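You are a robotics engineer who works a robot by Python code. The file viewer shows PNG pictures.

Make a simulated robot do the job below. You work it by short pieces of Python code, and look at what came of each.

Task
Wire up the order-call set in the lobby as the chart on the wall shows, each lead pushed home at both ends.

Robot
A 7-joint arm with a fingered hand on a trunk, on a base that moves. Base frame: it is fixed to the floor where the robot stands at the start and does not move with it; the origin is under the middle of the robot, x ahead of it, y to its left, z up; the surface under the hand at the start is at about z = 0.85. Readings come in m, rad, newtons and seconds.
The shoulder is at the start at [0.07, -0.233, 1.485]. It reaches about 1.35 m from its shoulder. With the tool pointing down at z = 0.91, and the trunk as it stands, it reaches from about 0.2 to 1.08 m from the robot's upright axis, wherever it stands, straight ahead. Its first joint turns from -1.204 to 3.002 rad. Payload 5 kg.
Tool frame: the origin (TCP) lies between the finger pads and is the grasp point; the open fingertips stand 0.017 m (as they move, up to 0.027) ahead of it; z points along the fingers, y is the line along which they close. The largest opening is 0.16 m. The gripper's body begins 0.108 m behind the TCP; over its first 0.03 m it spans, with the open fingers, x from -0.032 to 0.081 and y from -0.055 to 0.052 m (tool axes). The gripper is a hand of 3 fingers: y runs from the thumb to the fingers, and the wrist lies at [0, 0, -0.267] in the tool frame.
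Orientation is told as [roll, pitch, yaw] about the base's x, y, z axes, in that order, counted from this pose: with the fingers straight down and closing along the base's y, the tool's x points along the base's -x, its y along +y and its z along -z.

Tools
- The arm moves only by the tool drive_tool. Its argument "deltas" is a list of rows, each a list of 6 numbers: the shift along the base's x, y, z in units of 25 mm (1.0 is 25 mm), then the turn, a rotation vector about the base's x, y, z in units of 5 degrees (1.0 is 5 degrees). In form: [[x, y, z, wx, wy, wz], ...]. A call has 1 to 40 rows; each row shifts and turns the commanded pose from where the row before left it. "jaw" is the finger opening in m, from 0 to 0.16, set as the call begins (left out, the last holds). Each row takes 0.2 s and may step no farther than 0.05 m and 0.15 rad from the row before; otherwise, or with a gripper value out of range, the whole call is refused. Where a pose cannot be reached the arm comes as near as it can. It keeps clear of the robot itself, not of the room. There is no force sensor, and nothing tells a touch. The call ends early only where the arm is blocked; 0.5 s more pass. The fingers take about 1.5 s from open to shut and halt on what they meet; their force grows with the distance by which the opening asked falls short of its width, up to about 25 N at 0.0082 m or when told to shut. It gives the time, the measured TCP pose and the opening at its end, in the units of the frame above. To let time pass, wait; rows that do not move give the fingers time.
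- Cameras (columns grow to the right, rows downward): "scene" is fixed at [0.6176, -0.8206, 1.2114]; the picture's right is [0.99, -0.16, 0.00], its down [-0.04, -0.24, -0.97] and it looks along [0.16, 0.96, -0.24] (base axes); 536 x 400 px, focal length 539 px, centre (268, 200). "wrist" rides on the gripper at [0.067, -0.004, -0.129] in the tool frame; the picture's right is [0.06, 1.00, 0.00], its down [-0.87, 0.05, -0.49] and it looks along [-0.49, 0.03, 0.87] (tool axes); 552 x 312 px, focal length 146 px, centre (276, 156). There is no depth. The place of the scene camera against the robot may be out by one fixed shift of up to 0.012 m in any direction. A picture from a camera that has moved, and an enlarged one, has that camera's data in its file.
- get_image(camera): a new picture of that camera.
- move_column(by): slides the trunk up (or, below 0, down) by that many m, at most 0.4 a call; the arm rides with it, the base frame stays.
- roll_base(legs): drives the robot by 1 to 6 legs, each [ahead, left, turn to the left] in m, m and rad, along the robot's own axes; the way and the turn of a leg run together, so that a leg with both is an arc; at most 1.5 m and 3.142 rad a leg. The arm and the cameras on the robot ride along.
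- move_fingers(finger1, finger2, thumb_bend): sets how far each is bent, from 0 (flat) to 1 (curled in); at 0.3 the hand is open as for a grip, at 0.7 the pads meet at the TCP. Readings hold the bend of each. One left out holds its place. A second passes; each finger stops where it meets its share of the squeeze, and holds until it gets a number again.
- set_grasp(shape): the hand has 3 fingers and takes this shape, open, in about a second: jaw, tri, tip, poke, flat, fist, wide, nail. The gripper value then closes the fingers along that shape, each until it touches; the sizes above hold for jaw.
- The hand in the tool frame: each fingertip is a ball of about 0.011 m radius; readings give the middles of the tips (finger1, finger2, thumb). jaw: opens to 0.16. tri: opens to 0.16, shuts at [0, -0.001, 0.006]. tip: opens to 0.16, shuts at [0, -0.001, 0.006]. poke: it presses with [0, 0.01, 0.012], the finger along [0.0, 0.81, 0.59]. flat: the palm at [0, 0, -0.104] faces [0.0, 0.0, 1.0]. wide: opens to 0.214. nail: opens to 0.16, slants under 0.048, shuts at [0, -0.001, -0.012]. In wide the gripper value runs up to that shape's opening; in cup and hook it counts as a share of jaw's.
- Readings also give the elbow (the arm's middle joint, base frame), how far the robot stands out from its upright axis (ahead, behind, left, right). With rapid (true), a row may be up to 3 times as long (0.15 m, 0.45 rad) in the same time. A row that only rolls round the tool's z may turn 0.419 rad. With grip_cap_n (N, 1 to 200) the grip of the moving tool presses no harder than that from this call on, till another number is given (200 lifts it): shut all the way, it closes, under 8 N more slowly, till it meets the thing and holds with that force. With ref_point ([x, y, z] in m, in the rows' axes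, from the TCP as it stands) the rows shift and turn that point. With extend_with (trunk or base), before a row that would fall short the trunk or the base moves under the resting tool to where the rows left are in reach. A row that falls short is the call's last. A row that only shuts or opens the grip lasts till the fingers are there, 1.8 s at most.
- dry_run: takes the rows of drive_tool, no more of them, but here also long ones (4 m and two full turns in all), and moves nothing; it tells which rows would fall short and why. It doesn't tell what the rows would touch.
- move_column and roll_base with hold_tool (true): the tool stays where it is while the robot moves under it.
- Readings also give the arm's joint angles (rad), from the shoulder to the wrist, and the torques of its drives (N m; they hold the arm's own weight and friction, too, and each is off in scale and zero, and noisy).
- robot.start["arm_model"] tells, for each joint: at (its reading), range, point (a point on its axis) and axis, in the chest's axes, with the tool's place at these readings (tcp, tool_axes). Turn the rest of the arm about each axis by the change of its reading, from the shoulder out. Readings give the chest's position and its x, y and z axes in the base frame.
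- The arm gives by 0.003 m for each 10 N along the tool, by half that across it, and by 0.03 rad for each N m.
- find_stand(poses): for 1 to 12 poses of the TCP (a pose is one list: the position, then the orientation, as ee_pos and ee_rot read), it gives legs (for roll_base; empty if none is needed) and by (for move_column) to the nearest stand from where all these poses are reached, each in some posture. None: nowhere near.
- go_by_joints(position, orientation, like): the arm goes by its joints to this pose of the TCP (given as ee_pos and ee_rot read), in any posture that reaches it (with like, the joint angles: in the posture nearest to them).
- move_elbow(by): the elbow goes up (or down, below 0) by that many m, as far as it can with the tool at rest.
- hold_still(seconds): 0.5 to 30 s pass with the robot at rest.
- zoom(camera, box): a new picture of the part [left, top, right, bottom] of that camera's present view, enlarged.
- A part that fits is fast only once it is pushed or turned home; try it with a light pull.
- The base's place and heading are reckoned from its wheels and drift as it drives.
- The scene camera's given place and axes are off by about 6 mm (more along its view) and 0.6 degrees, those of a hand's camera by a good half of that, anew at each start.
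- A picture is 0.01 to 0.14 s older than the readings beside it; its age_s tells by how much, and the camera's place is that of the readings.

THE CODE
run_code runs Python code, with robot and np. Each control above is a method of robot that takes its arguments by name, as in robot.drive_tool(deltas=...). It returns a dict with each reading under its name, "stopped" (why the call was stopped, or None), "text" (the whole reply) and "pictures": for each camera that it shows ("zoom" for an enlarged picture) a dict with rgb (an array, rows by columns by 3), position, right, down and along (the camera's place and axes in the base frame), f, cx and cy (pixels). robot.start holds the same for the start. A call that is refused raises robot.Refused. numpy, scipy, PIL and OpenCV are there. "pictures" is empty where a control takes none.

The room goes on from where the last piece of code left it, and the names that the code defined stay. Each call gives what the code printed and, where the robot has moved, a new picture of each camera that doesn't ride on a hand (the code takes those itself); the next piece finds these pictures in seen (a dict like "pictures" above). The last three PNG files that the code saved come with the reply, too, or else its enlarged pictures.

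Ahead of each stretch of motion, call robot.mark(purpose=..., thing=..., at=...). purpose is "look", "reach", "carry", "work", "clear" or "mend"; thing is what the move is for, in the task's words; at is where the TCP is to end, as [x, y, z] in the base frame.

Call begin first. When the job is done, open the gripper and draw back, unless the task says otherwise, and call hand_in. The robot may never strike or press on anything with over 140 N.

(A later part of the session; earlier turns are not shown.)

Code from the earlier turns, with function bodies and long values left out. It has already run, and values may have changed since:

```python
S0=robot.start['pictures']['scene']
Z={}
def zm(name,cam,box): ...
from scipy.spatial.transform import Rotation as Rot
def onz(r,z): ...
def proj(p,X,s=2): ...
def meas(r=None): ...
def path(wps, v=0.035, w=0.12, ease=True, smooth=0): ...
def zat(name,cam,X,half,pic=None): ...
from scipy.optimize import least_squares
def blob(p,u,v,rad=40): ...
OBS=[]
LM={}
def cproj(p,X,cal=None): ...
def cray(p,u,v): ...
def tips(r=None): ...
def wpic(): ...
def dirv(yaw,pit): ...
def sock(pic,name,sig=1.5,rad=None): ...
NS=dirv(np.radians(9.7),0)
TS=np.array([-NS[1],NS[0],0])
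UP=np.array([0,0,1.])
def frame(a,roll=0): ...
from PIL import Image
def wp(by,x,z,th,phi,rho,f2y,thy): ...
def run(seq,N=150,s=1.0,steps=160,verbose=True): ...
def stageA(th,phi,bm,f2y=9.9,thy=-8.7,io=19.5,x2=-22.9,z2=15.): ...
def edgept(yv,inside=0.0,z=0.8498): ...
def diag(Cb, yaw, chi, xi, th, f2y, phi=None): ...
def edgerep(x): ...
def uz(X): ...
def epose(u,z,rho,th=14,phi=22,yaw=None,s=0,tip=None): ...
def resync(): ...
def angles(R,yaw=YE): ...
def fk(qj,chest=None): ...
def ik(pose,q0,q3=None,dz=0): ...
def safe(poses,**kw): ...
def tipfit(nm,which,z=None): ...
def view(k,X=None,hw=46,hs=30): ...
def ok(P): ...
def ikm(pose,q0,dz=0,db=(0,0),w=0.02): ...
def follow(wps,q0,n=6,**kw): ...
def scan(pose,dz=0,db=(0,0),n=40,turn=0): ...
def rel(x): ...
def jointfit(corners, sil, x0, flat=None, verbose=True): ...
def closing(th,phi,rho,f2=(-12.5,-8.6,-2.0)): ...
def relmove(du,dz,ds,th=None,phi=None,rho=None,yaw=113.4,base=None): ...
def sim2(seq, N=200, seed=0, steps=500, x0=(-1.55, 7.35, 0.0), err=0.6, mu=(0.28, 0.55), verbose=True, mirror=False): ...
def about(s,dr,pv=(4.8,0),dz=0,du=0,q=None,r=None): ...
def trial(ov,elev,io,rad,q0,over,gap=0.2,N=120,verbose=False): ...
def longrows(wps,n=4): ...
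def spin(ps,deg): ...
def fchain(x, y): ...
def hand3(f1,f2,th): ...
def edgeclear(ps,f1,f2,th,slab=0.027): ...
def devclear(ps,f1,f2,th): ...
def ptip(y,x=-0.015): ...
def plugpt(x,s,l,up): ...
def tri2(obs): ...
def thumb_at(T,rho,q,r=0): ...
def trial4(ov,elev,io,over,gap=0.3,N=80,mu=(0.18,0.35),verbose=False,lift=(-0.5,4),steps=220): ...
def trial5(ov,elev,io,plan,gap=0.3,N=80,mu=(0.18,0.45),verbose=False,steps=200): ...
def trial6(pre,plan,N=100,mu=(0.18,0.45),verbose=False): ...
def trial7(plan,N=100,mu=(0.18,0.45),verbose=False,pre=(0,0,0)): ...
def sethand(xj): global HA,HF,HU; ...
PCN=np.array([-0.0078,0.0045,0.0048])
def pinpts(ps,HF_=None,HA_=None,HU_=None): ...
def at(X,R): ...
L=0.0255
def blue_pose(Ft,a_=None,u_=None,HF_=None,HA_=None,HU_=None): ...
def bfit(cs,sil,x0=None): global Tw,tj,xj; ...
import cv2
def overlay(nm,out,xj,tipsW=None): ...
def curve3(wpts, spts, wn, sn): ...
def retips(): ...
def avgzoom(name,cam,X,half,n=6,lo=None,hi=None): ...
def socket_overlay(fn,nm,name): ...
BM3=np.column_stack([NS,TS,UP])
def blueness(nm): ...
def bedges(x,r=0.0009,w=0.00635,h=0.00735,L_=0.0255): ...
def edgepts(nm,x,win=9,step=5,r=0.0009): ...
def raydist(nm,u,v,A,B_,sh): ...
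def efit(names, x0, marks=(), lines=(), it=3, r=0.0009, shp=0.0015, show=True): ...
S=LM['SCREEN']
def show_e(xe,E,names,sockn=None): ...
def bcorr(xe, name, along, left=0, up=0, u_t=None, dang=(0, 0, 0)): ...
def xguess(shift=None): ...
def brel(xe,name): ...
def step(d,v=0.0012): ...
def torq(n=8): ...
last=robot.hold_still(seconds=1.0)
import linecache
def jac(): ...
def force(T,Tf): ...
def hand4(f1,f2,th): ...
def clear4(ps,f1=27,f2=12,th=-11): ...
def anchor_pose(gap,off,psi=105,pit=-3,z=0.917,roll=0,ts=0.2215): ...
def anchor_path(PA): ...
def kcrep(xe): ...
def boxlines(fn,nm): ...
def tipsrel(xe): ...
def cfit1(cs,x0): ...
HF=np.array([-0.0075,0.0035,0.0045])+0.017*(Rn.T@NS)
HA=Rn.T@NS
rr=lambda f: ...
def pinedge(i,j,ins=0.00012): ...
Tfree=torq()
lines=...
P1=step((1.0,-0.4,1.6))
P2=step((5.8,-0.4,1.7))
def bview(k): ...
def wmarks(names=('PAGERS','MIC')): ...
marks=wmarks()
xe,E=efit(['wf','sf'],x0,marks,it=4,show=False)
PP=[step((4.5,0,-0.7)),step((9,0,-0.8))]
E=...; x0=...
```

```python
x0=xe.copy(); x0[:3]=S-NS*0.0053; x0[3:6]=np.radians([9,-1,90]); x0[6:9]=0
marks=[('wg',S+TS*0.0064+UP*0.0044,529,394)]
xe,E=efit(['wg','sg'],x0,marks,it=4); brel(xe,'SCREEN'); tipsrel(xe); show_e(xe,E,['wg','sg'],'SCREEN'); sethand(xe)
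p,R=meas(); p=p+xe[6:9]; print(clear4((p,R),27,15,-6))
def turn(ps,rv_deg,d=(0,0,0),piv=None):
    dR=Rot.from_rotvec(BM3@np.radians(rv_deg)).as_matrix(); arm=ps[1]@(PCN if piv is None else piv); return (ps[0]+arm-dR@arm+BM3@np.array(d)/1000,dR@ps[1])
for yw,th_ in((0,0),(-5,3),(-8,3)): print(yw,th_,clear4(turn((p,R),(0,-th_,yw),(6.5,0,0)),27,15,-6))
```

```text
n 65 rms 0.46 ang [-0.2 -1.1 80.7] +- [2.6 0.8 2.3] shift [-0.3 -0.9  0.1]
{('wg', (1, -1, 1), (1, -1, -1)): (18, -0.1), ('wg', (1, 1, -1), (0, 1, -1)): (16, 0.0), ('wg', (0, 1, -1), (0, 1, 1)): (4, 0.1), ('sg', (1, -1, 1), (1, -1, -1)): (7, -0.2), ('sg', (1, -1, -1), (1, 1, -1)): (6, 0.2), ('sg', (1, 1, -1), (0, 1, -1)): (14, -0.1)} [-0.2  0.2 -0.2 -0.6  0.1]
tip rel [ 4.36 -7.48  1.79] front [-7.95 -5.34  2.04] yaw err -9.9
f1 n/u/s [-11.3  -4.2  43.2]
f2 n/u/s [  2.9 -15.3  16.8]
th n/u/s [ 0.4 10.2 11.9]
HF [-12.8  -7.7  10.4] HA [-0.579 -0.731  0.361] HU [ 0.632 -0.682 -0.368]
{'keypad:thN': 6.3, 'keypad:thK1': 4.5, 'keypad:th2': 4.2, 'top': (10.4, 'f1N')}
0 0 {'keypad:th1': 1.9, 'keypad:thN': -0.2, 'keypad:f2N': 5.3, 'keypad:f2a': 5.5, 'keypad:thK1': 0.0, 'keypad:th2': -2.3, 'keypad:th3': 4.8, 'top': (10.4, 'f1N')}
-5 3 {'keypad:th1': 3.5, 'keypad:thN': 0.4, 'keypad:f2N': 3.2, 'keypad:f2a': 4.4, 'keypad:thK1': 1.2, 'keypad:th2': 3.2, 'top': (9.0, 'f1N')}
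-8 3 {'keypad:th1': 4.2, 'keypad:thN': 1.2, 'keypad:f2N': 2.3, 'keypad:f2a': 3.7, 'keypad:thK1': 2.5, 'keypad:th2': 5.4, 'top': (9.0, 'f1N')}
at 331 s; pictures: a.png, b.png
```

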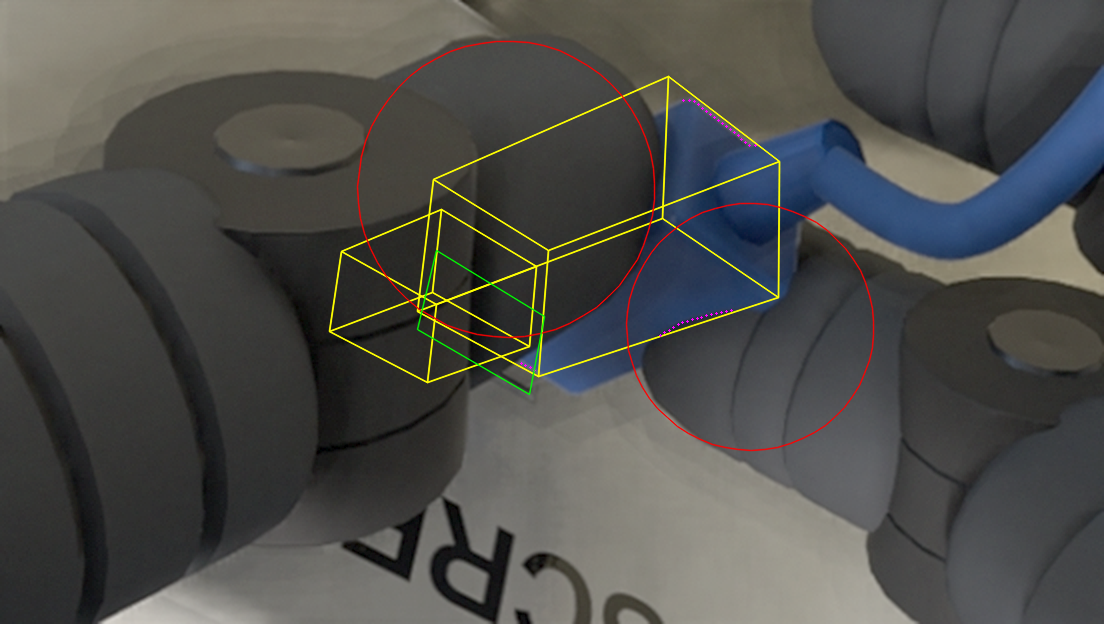

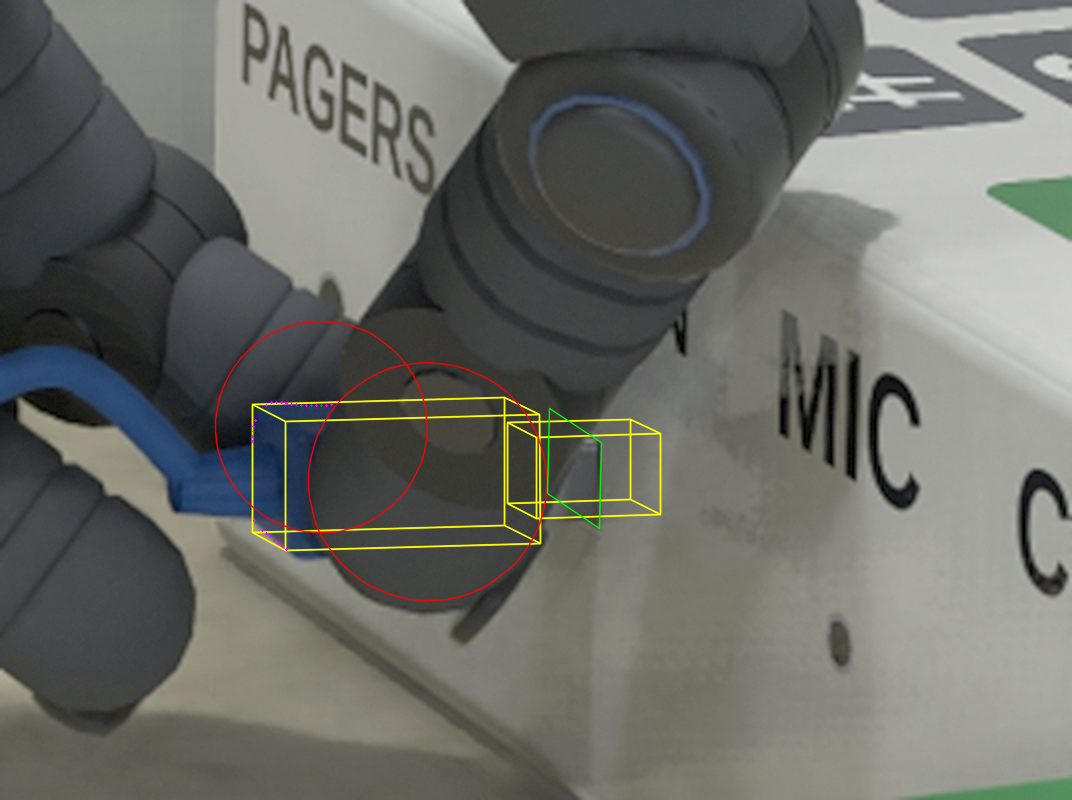

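```python
def cfit2(cs,marks,x0,sockn=None):
    def res(x):
        a=dirv(x[3],x[4]); n,u=frame(a,x[5]); o=[]
        for nm,s,i,j,uu,vv in cs: o+=list((cproj(Z[nm],x[:3]-a*s+n*i*0.00605+u*j*0.00705-(x[6:9] if nm[0]=='w' else 0))-[uu,vv])/3)
        for nm,X,uu,vv in marks: o+=list((cproj(Z[nm],X-(x[6:9] if nm[0]=='w' else 0))-[uu,vv])/1.5)
        if sockn: o+=list(((x[:3]-LM[sockn])-a*((x[:3]-LM[sockn])@a))/0.0005)
        return np.r_[o,x[6:9]/0.0015,(x[3:6]-x0[3:6])/0.15]
    s=least_squares(res,x0,x_scale=[1e-3]*3+[0.02]*3+[1e-3]*3); print('rms %.2f'%np.sqrt(np.mean(s.fun**2)),np.round(np.degrees(s.x[3:6]),1),np.round(s.x[6:9]*1000,1)); return s.x
cs=[('wg',L,-1,1,692,98),('wg',L,1,1,673,220),('wg',0,1,-1,577,394),('sg',L,1,-1,254,407),('sg',L,-1,1,303,557)]
x1=cfit2(cs,marks,x0,'SCREEN'); brel(x1,'SCREEN')
xe,E=efit(['wg','sg'],x1,marks,it=2); brel(xe,'SCREEN'); tipsrel(xe); show_e(xe,E,['wg','sg'],'SCREEN'); sethand(xe)
```

```text
rms 0.64 [ 5.6 -1.6 86.8] [ 0.8 -0.  -0.6]
tip rel [ 7.13 -0.1  -0.37] front [-5.33  0.79 -0.02] yaw err -4.1
n 98 rms 0.60 ang [ 5.2 -1.4 87.6] +- [0.6 0.5 0.8] shift [ 0.5 -0.2 -0.5]
{('wg', (1, -1, 1), (1, -1, -1)): (16, 0.3), ('wg', (1, -1, -1), (1, 1, -1)): (15, -0.3), ('wg', (1, 1, -1), (0, 1, -1)): (15, -0.2), ('wg', (0, 1, -1), (0, 1, 1)): (12, 0.1), ('wg', (0, -1, 1), (1, -1, 1)): (6, -0.5), ('sg', (1, -1, 1), (1, -1, -1)): (10, -0.6), ('sg', (1, -1, -1), (1, 1, -1)): (6, 0.5), ('sg', (1, 1, -1), (0, 1, -1)): (14, -0.4), ('sg', (0, -1, 1), (1, -1, 1)): (4, -0.1)} [ 0.2 -0.3  0.4 -0.1 -0.3]
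tip rel [ 6.84 -0.55 -0.16] front [-5.62  0.43  0.15] yaw err -4.5
f1 n/u/s [-10.7  -1.6  43.8]
f2 n/u/s [  2.1 -11.7  16.3]
th n/u/s [ 2.7 14.3 13.9]
HF [-16.4  -4.4  13. ] HA [-0.64  -0.665  0.384] HU [ 0.631 -0.741 -0.23 ]
at 331 s; pictures: a.png, b.png
```

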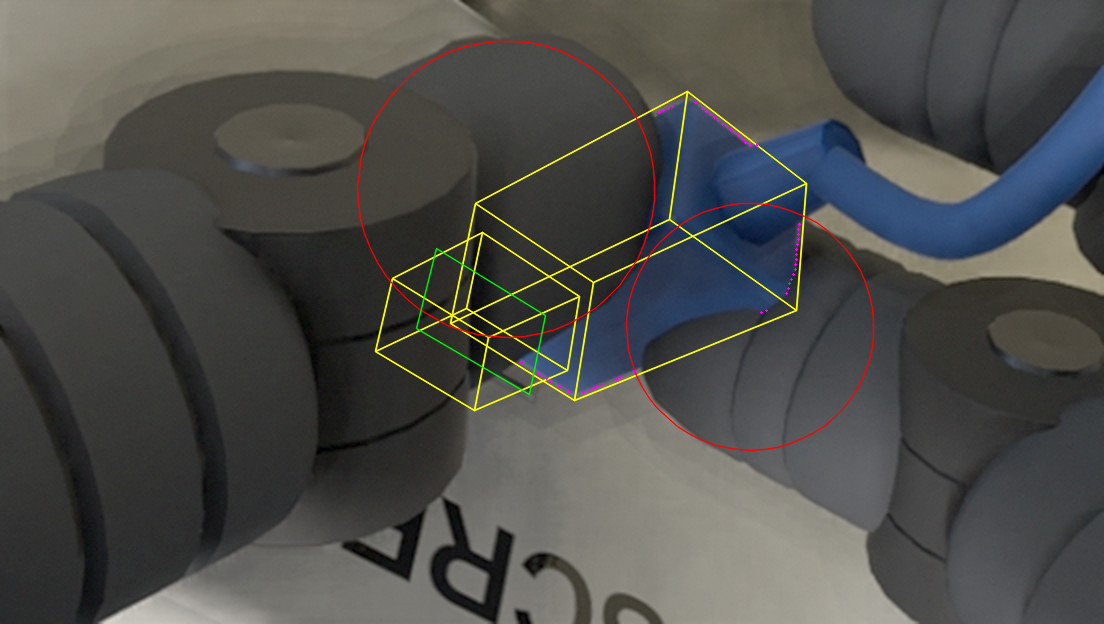

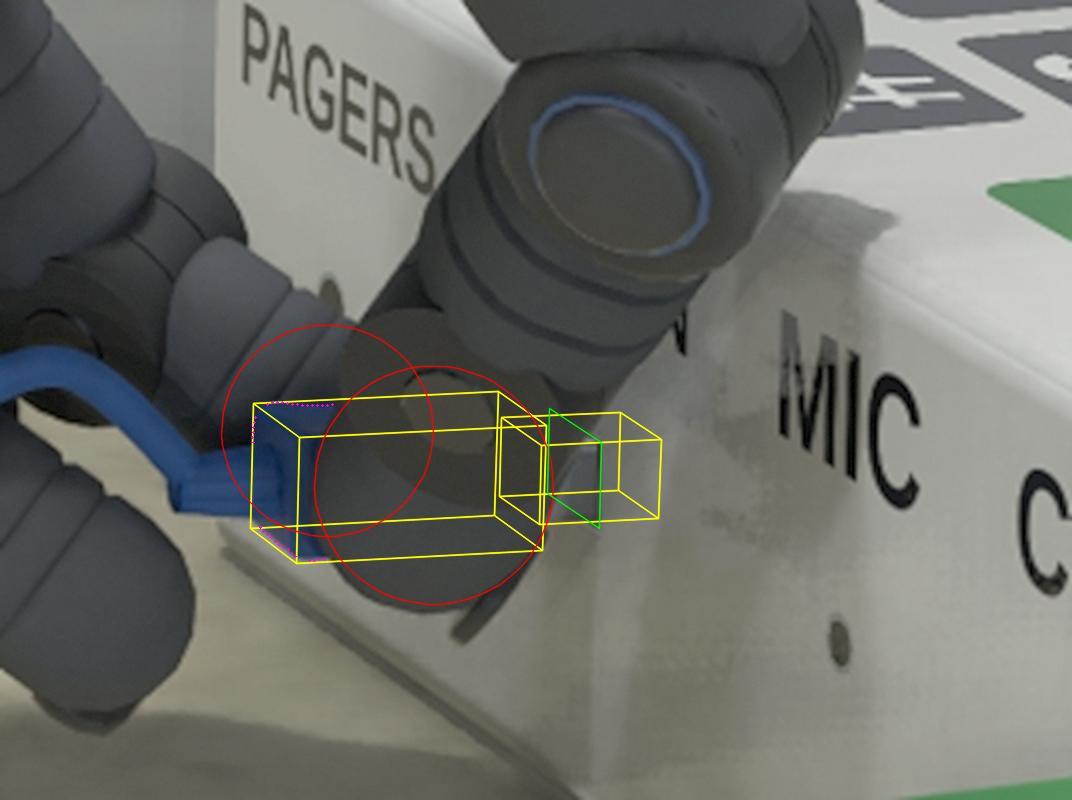

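```python
robot.mark(purpose='work',thing='blue lead plug into keypad SCREEN (regrip behind it)',at=[float(v) for v in step((-23,-1.5,-1.5))[0]])
r=safe([step((-2.0,-0.8,-0.3)),step((-3.5,-1.5,-0.8))])
last=robot.move_fingers(finger2=0.63,thumb_bend=0.688); print(np.round(np.array(last['fingertips'])*1000,1).tolist())
bview('h0')
r=safe(path([step((-19.5,0,-0.8))],v=0.006)); J=jac(); print(np.round(last['fingertips'],4),torq(),force(torq(),Tfree))
view('h',S-NS*0.025,hw=50,hs=28); print((tips()-S)@BM3*1000)
```

```text
err mm [ 1.9 -0.4  0.8] deg [-0.14  0.02 -0.01]
[[15.3, 26.9, 6.1], [-14.7, 24.4, 7.2], [0.3, -12.9, 5.9]]
f2 [400.9  37.9 395. ] th [416.5  37.6 352. ] [  9.5396 -52.6819 -22.4678] [ 1.37  0.   -1.84  1.22 -0.9  -0.35  0.3 ]
err mm [ 0.4 -0.2  0.7] deg [-0.07  0.1   0.04]
[[ 0.0153  0.0269  0.0061]
 [-0.0147  0.0244  0.0072]
 [ 0.0003 -0.0158  0.005 ]] [59.3  -3.31 18.38  1.99  1.45 -0.59  0.42] (array([-1.7, -1.2,  3.9]), array([1.1, 0.8, 1.8]))
f2 [381.6  37.  394.5] th [397.1  36.7 351.5] [  9.5396 -52.6819 -22.4678] [ 1.37  0.02 -1.83  1.28 -0.91 -0.38  0.33]
[[-70.5842   4.8097 -11.4464]
 [-47.7054  20.9071  -0.2709]
 [-34.5435 -19.9881   0.1998]]
at 336 s; pictures: scene, sh0.png, wh.png, sh.png
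```

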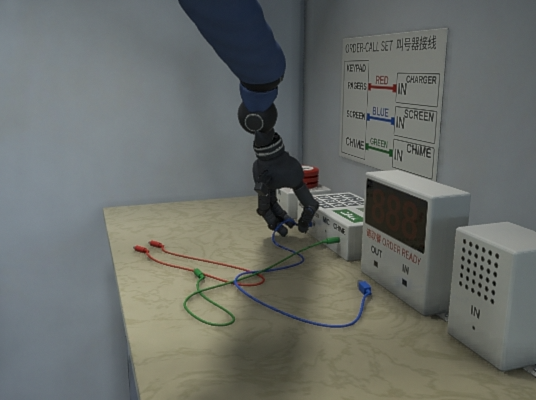

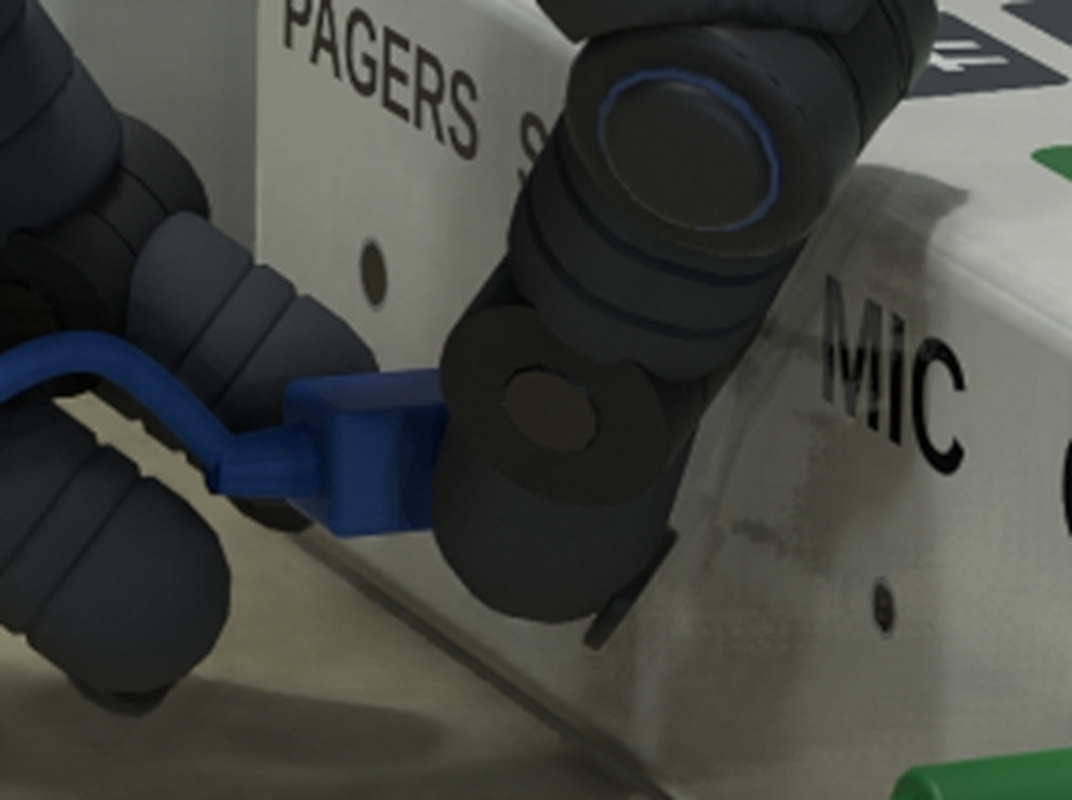

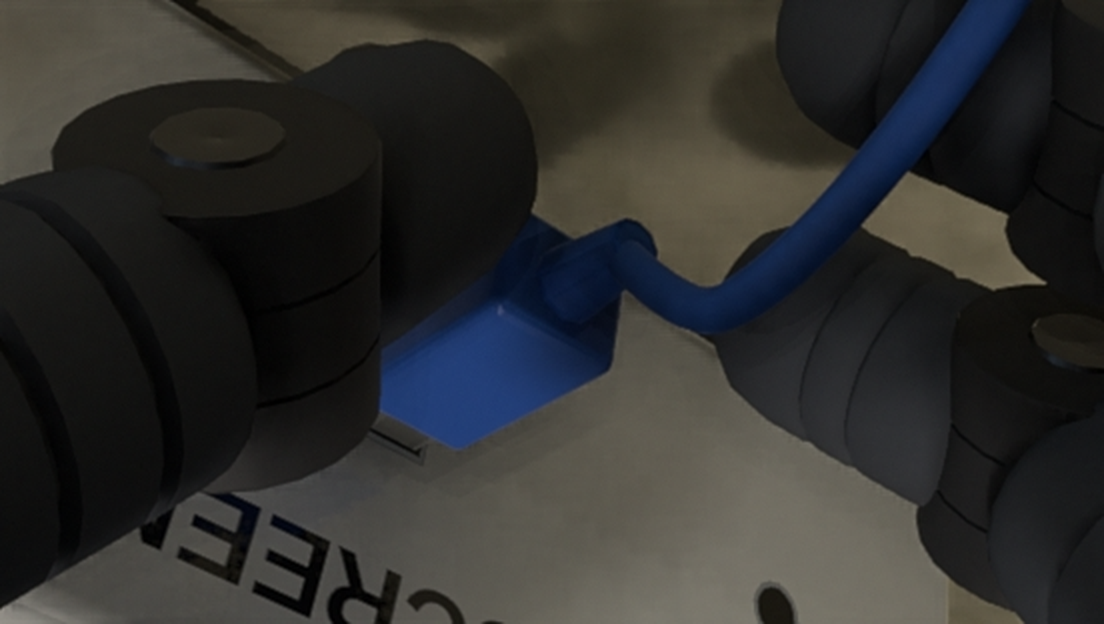

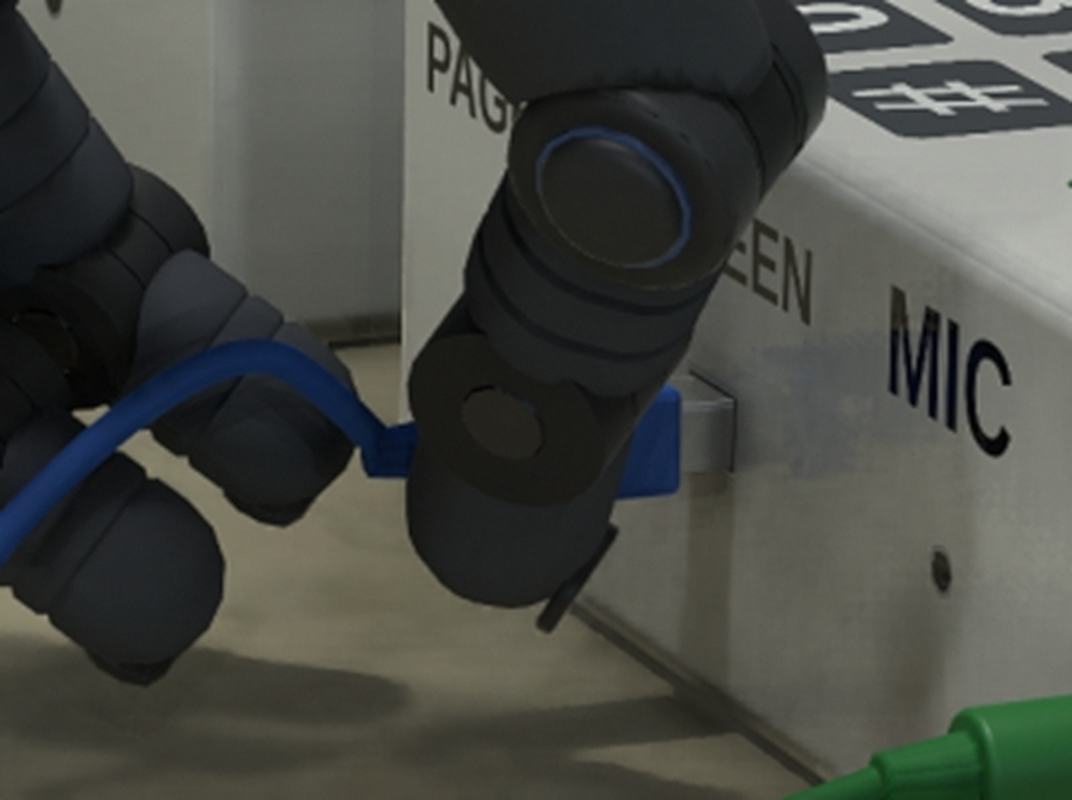

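```python
robot.mark(purpose='work',thing='blue lead plug into keypad SCREEN (push home)',at=[float(v) for v in step((11,1,0))[0]])
r=safe([step((-1.5,1.0,0))])
last=robot.move_fingers(finger2=0.71,thumb_bend=0.73); print(np.round(np.array(last['fingertips'])*1000,1).tolist(),np.round((tips()-S)@BM3*1000,1).tolist(),force(torq(),Tfree))
view('i0',S-NS*0.025,hw=50,hs=28)
r=safe([step((a_,0,0)) for a_ in (3,7,11,14)]); J=jac(); print(np.round(last['fingertips'],4),torq(),force(torq(),Tfree))
view('i',S-NS*0.025,hw=50,hs=28); print((tips()-S)@BM3*1000)
```

```text
err mm [ 2.5 -0.1  1. ] deg [-0.07  0.1   0.04]
[[15.3, 26.9, 6.1], [-14.9, 9.3, 6.0], [0.5, -5.6, 1.9]] [[-73.2, 5.3, -12.2], [-41.4, 9.5, 1.7], [-44.6, -12.1, 1.0]] (array([ 4. , -0.5,  0.9]), array([1.1, 0.8, 1.8]))
f2 [379.   36.1 395. ] th [394.6  35.9 352. ] [  9.3561 -52.63   -22.3197] [ 1.37  0.02 -1.83  1.28 -0.92 -0.39  0.33]
err mm [-5.8 -1.2 -1.5] deg [-0.34  0.32  0.04]
[[ 0.0153  0.0269  0.0061]
 [-0.0144  0.0113  0.0052]
 [-0.0001 -0.0051  0.0001]] [71.16  0.91 22.02 -6.75  5.56 -3.97  0.31] (array([17.7,  2.4,  2.8]), array([1.1, 0.8, 1.8]))
f2 [387.8  34.7 395.5] th [403.4  34.5 352.5] [  9.3325 -52.5957 -22.1928] [ 1.37  0.   -1.84  1.25 -0.9  -0.36  0.32]
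[[-64.3826   5.8121 -13.584 ]
 [-34.431   11.1616   0.5774]
 [-36.3541 -11.087    1.4488]]
at 338 s; pictures: scene, si0.png, wi.png, si.png
```

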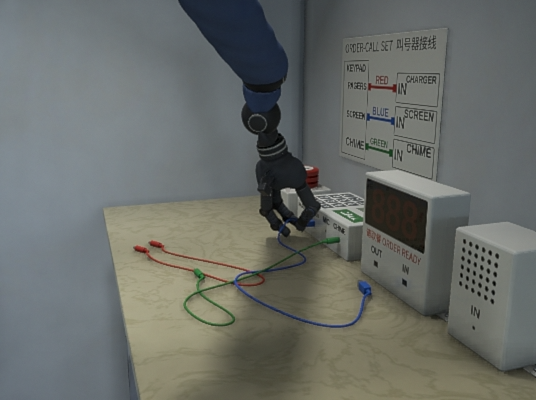

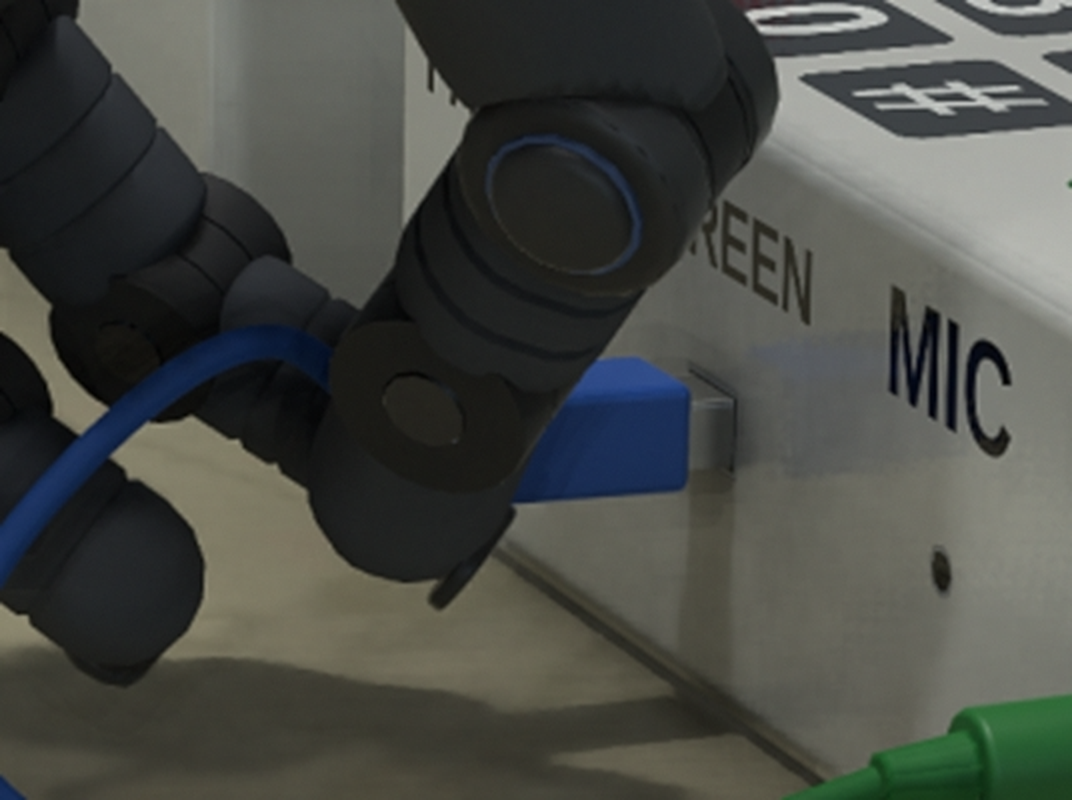

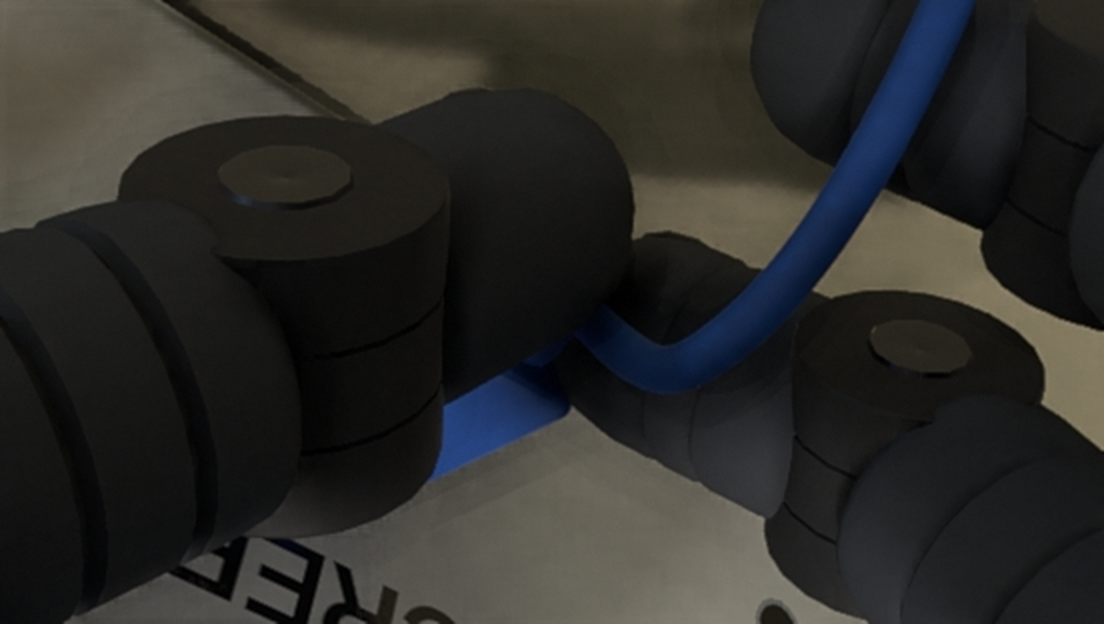

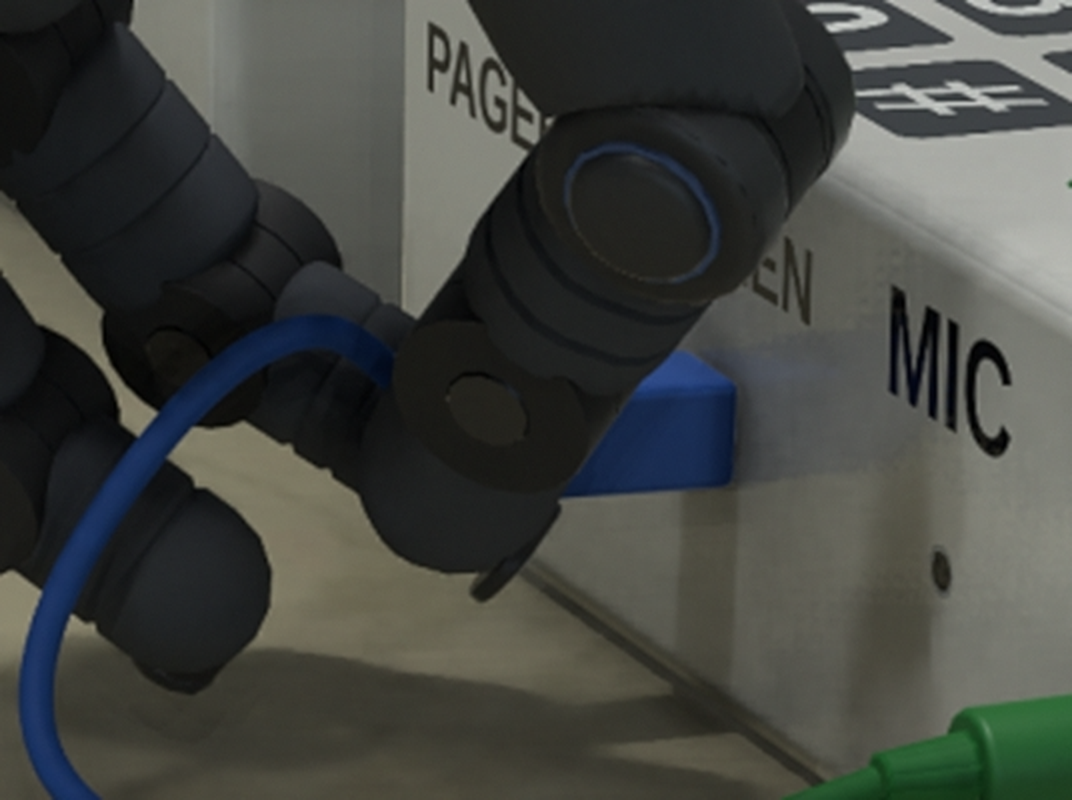

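```python
def gapline(nm,name,fn='a.png',gaps=(0,0.001,0.002),side=-1,hw=0.00735,hh=0.00635,k=3):
    S_=LM[name]; c=cproj(Z[nm],S_+TS*side*hw); A=np.asarray(Z[nm]['rgb']).astype(float); A=np.clip((A-10)/(np.percentile(A,99)-10),0,1)**0.8*255
    im=Image.fromarray(A.astype(np.uint8)); im=im.resize((im.width*2*k,im.height*2*k),Image.LANCZOS).crop((int((c[0]-150)*k),int((c[1]-130)*k),int((c[0]+150)*k),int((c[1]+110)*k))); im=np.array(im); o=np.array([int((c[0]-150)*k),int((c[1]-130)*k)])
    for g,col in zip(gaps,((0,255,0),(255,255,0),(255,0,0))):
        P=np.array([cproj(Z[nm],S_-NS*g+TS*i*(hw-0.0003)+UP*j*(hh-0.0003)) for i,j in((1,1),(-1,1),(-1,-1))])*k-o
        cv2.polylines(im,[np.round(P).astype(np.int32)],False,col,1,cv2.LINE_AA)
    Image.fromarray(im).save(fn)
avgzoom('sg1','scene',S-NS*0.004,12,n=4); gapline('sg1','SCREEN')
```

```text
at 338 s; pictures: sg1.png, a.png
```

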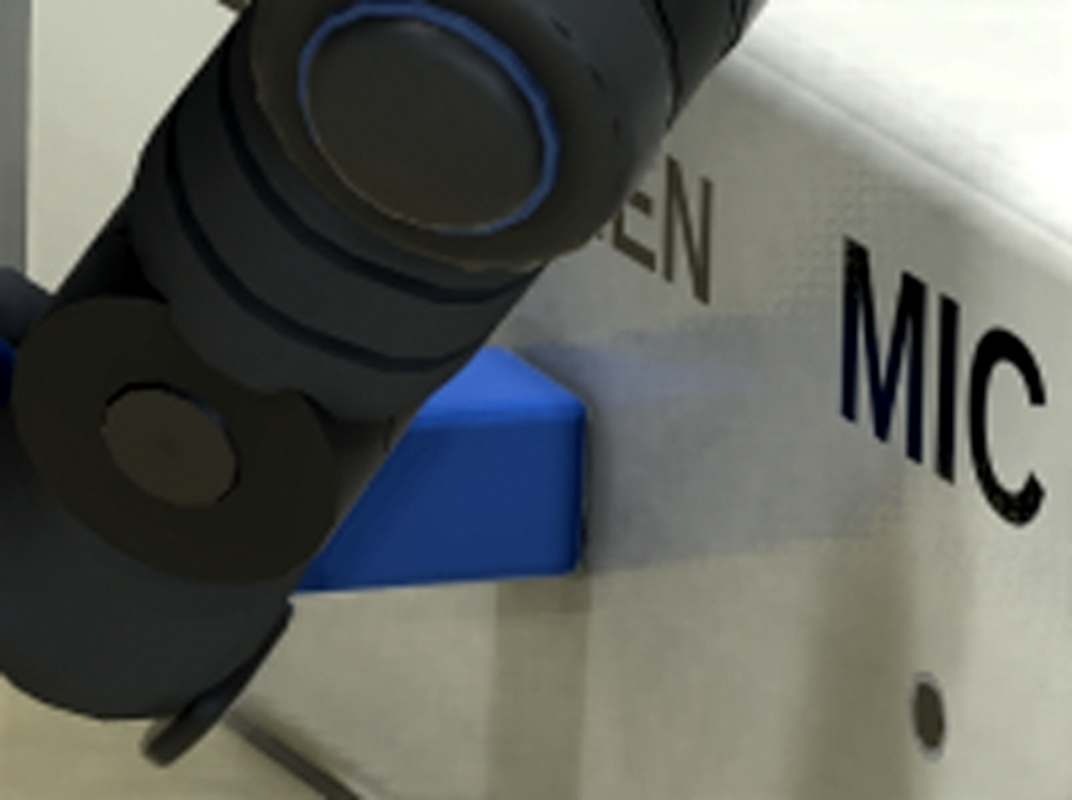

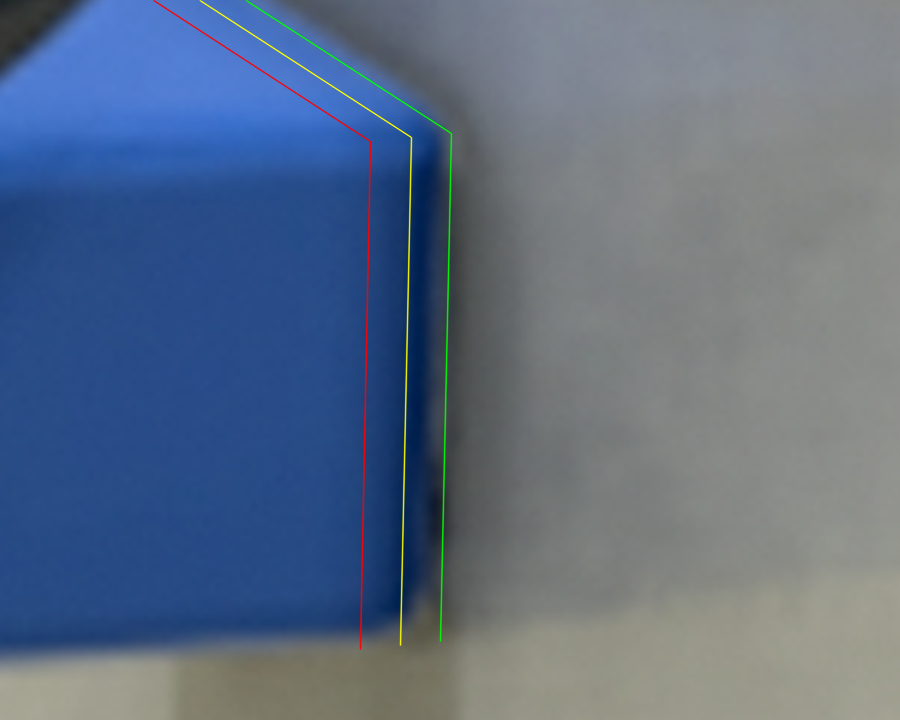

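```python
robot.mark(purpose='work',thing='blue lead plug in keypad SCREEN (light pull)',at=[float(v) for v in step((-11,0,0))[0]])
r=safe([step((a_,0,0)) for a_ in (-4,-8,-11)]); J=jac(); print(np.round(last['fingertips'],4),torq(),force(torq(),Tfree),np.round((tips()-S)@BM3*1000,1).tolist())
avgzoom('sg1','scene',S-NS*0.004,12,n=3); gapline('sg1','SCREEN')
zm('sb2','scene',[200,225,420,375]); zat('sb3','scene',np.array([0.915,-0.025,0.857]),22,S0)
```

```text
err mm [ 1.6  0.1 -0.4] deg [-0.15  0.1  -0.1 ]
[[ 0.0153  0.0269  0.0061]
 [-0.0151  0.0086  0.0062]
 [-0.0003 -0.0073  0.0039]] [57.03 -3.18 16.67  3.98  0.92 -0.13  0.16] (array([-3.8, -1.4,  2.2]), array([1.1, 0.8, 1.8])) [[-67.8, 6.0, -12.6], [-35.4, 9.7, 1.4], [-37.0, -12.0, -0.6]]
at 339 s; pictures: scene, a.png, sb2.png, sb3.png
```

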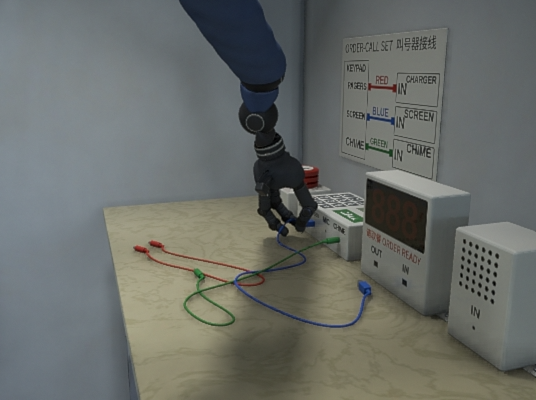

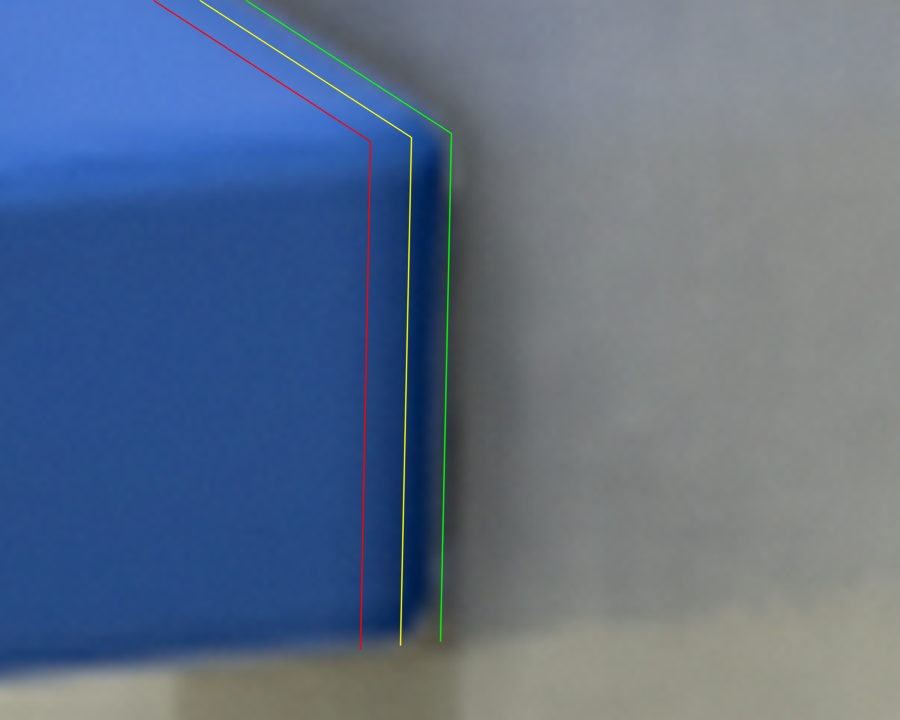

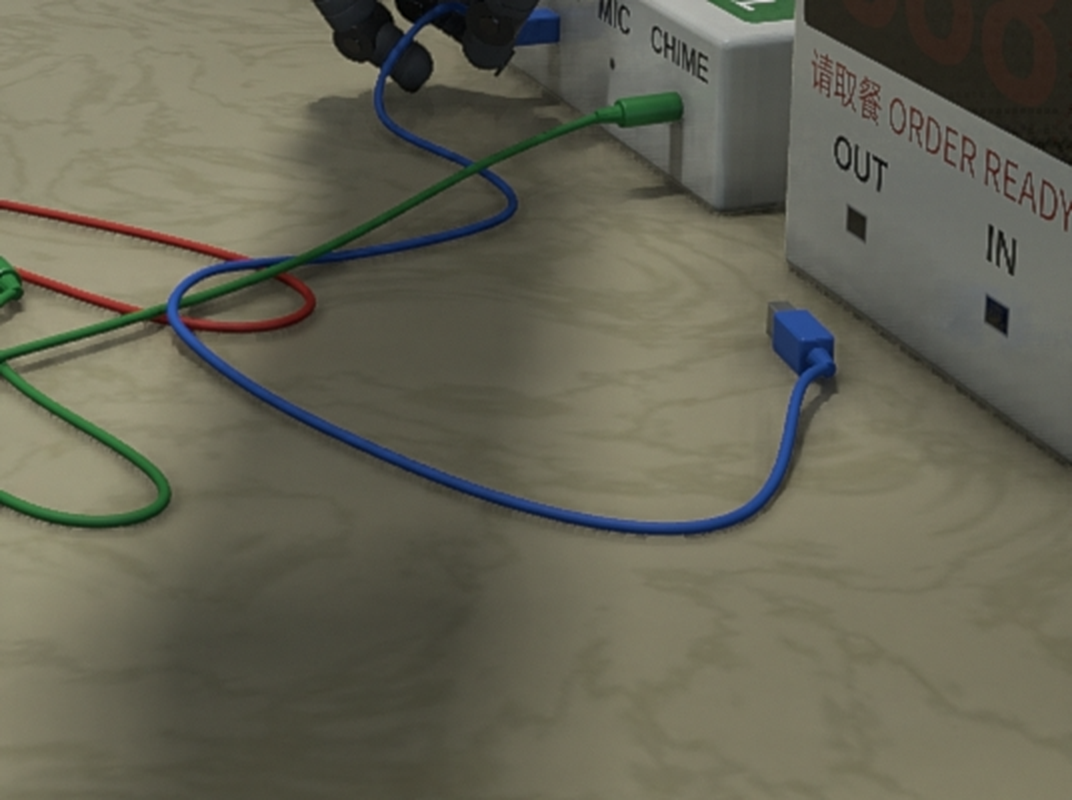

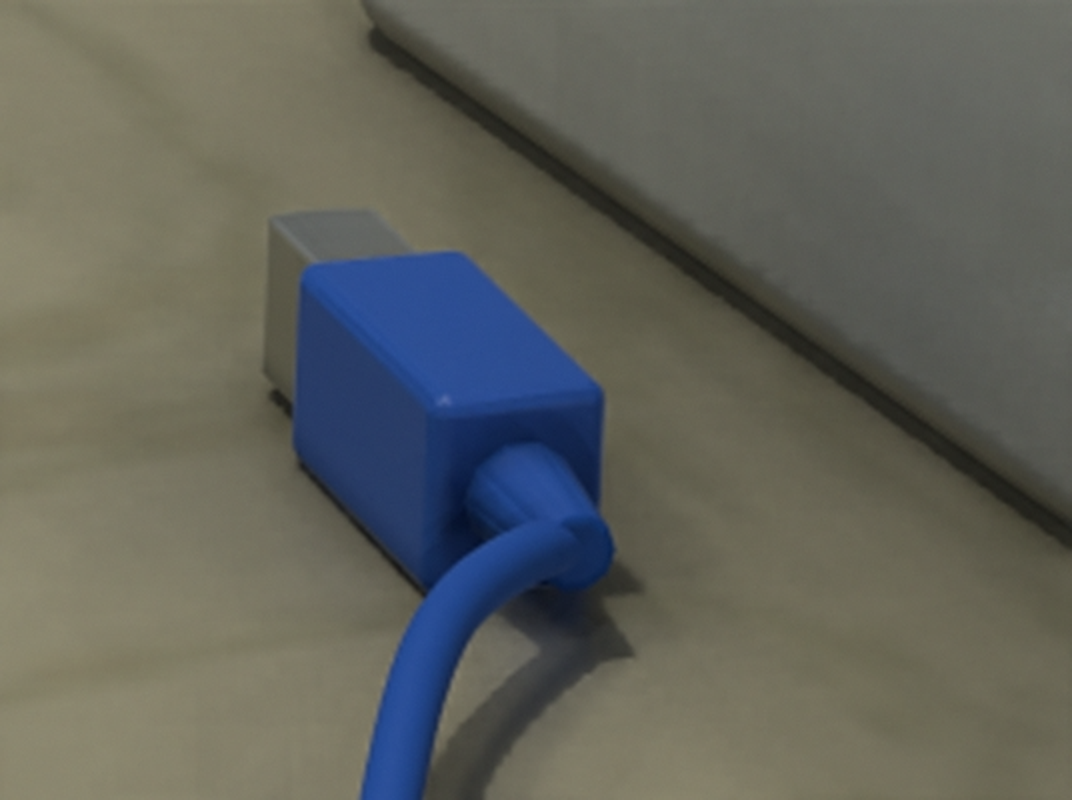

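```python
pts=[(385,120),(470,165),(512,205),(440,240),(320,260),(230,268),(175,305),(230,375),(350,440),(500,498),(660,528),(750,510),(790,430),(820,368)]
Pc=np.array([onz(cray('sb2',*q),0.8525) for q in pts]); print(np.round(Pc[:,:2],3).tolist(), np.linalg.norm(np.diff(Pc,axis=0),axis=1).sum())
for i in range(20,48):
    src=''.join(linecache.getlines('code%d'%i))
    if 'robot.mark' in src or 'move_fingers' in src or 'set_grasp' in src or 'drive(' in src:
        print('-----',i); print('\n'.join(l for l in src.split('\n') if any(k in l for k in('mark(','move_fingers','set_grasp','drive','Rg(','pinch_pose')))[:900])
```

```text
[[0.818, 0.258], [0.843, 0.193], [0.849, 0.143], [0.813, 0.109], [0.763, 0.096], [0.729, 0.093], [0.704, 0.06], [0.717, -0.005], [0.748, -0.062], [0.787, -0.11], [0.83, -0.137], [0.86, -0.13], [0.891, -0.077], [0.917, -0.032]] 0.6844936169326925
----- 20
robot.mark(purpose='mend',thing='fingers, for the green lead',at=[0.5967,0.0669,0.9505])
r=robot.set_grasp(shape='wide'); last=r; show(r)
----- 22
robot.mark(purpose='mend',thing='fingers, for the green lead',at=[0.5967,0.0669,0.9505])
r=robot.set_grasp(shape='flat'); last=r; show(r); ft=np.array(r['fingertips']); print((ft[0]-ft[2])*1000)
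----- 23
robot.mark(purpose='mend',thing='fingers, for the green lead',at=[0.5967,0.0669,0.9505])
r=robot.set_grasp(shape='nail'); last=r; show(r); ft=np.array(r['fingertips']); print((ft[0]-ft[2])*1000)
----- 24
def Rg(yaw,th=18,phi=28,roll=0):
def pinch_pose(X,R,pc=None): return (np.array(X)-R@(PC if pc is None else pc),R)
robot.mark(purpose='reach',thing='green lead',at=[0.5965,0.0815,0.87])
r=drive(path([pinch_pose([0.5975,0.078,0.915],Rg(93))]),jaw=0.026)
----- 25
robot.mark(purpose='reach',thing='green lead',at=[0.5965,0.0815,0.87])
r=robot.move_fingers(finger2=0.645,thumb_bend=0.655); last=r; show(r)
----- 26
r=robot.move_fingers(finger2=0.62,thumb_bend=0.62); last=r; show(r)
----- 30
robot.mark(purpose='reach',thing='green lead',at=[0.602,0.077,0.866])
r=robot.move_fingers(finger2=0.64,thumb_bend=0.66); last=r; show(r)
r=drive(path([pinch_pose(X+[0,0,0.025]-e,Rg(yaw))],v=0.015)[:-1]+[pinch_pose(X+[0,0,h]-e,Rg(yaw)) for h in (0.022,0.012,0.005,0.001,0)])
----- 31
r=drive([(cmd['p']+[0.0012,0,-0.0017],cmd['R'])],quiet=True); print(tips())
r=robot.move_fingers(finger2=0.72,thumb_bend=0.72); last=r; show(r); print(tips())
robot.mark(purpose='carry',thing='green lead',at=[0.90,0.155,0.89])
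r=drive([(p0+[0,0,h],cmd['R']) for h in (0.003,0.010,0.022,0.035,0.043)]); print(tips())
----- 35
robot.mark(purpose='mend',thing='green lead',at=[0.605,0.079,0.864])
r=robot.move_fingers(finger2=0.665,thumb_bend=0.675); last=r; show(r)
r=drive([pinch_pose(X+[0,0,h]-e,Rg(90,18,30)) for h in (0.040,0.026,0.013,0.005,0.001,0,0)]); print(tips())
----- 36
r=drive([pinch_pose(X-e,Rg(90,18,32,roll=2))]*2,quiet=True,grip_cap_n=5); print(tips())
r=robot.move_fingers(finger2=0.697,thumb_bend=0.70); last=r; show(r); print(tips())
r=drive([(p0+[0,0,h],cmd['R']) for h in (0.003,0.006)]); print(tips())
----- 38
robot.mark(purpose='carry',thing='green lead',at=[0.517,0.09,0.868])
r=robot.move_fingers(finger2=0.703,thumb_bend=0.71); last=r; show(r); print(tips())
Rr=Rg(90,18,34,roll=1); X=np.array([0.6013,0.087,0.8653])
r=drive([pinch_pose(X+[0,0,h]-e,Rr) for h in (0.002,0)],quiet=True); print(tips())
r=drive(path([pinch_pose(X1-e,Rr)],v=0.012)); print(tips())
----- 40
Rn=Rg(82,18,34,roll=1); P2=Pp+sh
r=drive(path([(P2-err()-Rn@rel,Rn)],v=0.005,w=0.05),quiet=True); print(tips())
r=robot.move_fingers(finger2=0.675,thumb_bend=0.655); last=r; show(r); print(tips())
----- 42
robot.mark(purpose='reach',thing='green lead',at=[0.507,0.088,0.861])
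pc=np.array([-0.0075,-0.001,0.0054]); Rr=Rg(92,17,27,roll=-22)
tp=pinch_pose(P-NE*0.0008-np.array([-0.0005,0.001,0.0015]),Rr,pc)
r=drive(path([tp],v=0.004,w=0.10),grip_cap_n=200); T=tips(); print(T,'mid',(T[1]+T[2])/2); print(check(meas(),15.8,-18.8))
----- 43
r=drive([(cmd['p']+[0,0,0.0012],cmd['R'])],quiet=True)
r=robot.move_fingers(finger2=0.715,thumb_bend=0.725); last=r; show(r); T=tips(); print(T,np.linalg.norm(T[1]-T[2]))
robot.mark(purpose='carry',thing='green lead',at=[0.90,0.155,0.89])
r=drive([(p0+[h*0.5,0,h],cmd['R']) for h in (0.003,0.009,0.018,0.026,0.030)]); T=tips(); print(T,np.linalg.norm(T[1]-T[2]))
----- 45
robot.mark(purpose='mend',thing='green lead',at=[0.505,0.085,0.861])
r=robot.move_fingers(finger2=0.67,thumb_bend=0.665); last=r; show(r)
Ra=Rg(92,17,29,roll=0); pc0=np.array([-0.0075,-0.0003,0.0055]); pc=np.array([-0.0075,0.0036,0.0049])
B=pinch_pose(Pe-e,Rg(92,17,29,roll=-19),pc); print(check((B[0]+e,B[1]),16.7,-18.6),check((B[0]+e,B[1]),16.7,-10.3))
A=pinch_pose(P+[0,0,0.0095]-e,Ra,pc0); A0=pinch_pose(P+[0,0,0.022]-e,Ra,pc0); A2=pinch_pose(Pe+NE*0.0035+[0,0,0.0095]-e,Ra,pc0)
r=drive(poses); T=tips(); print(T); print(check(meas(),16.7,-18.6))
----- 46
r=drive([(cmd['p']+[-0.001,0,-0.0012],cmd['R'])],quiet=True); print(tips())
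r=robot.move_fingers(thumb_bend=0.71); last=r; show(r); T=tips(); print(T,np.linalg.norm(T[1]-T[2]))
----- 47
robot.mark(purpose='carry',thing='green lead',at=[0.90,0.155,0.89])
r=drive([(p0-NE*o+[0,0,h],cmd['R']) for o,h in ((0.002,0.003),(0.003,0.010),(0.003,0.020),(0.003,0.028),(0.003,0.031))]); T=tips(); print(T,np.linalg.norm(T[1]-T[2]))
at 339 s; pictures: none, as the robot has not moved
```

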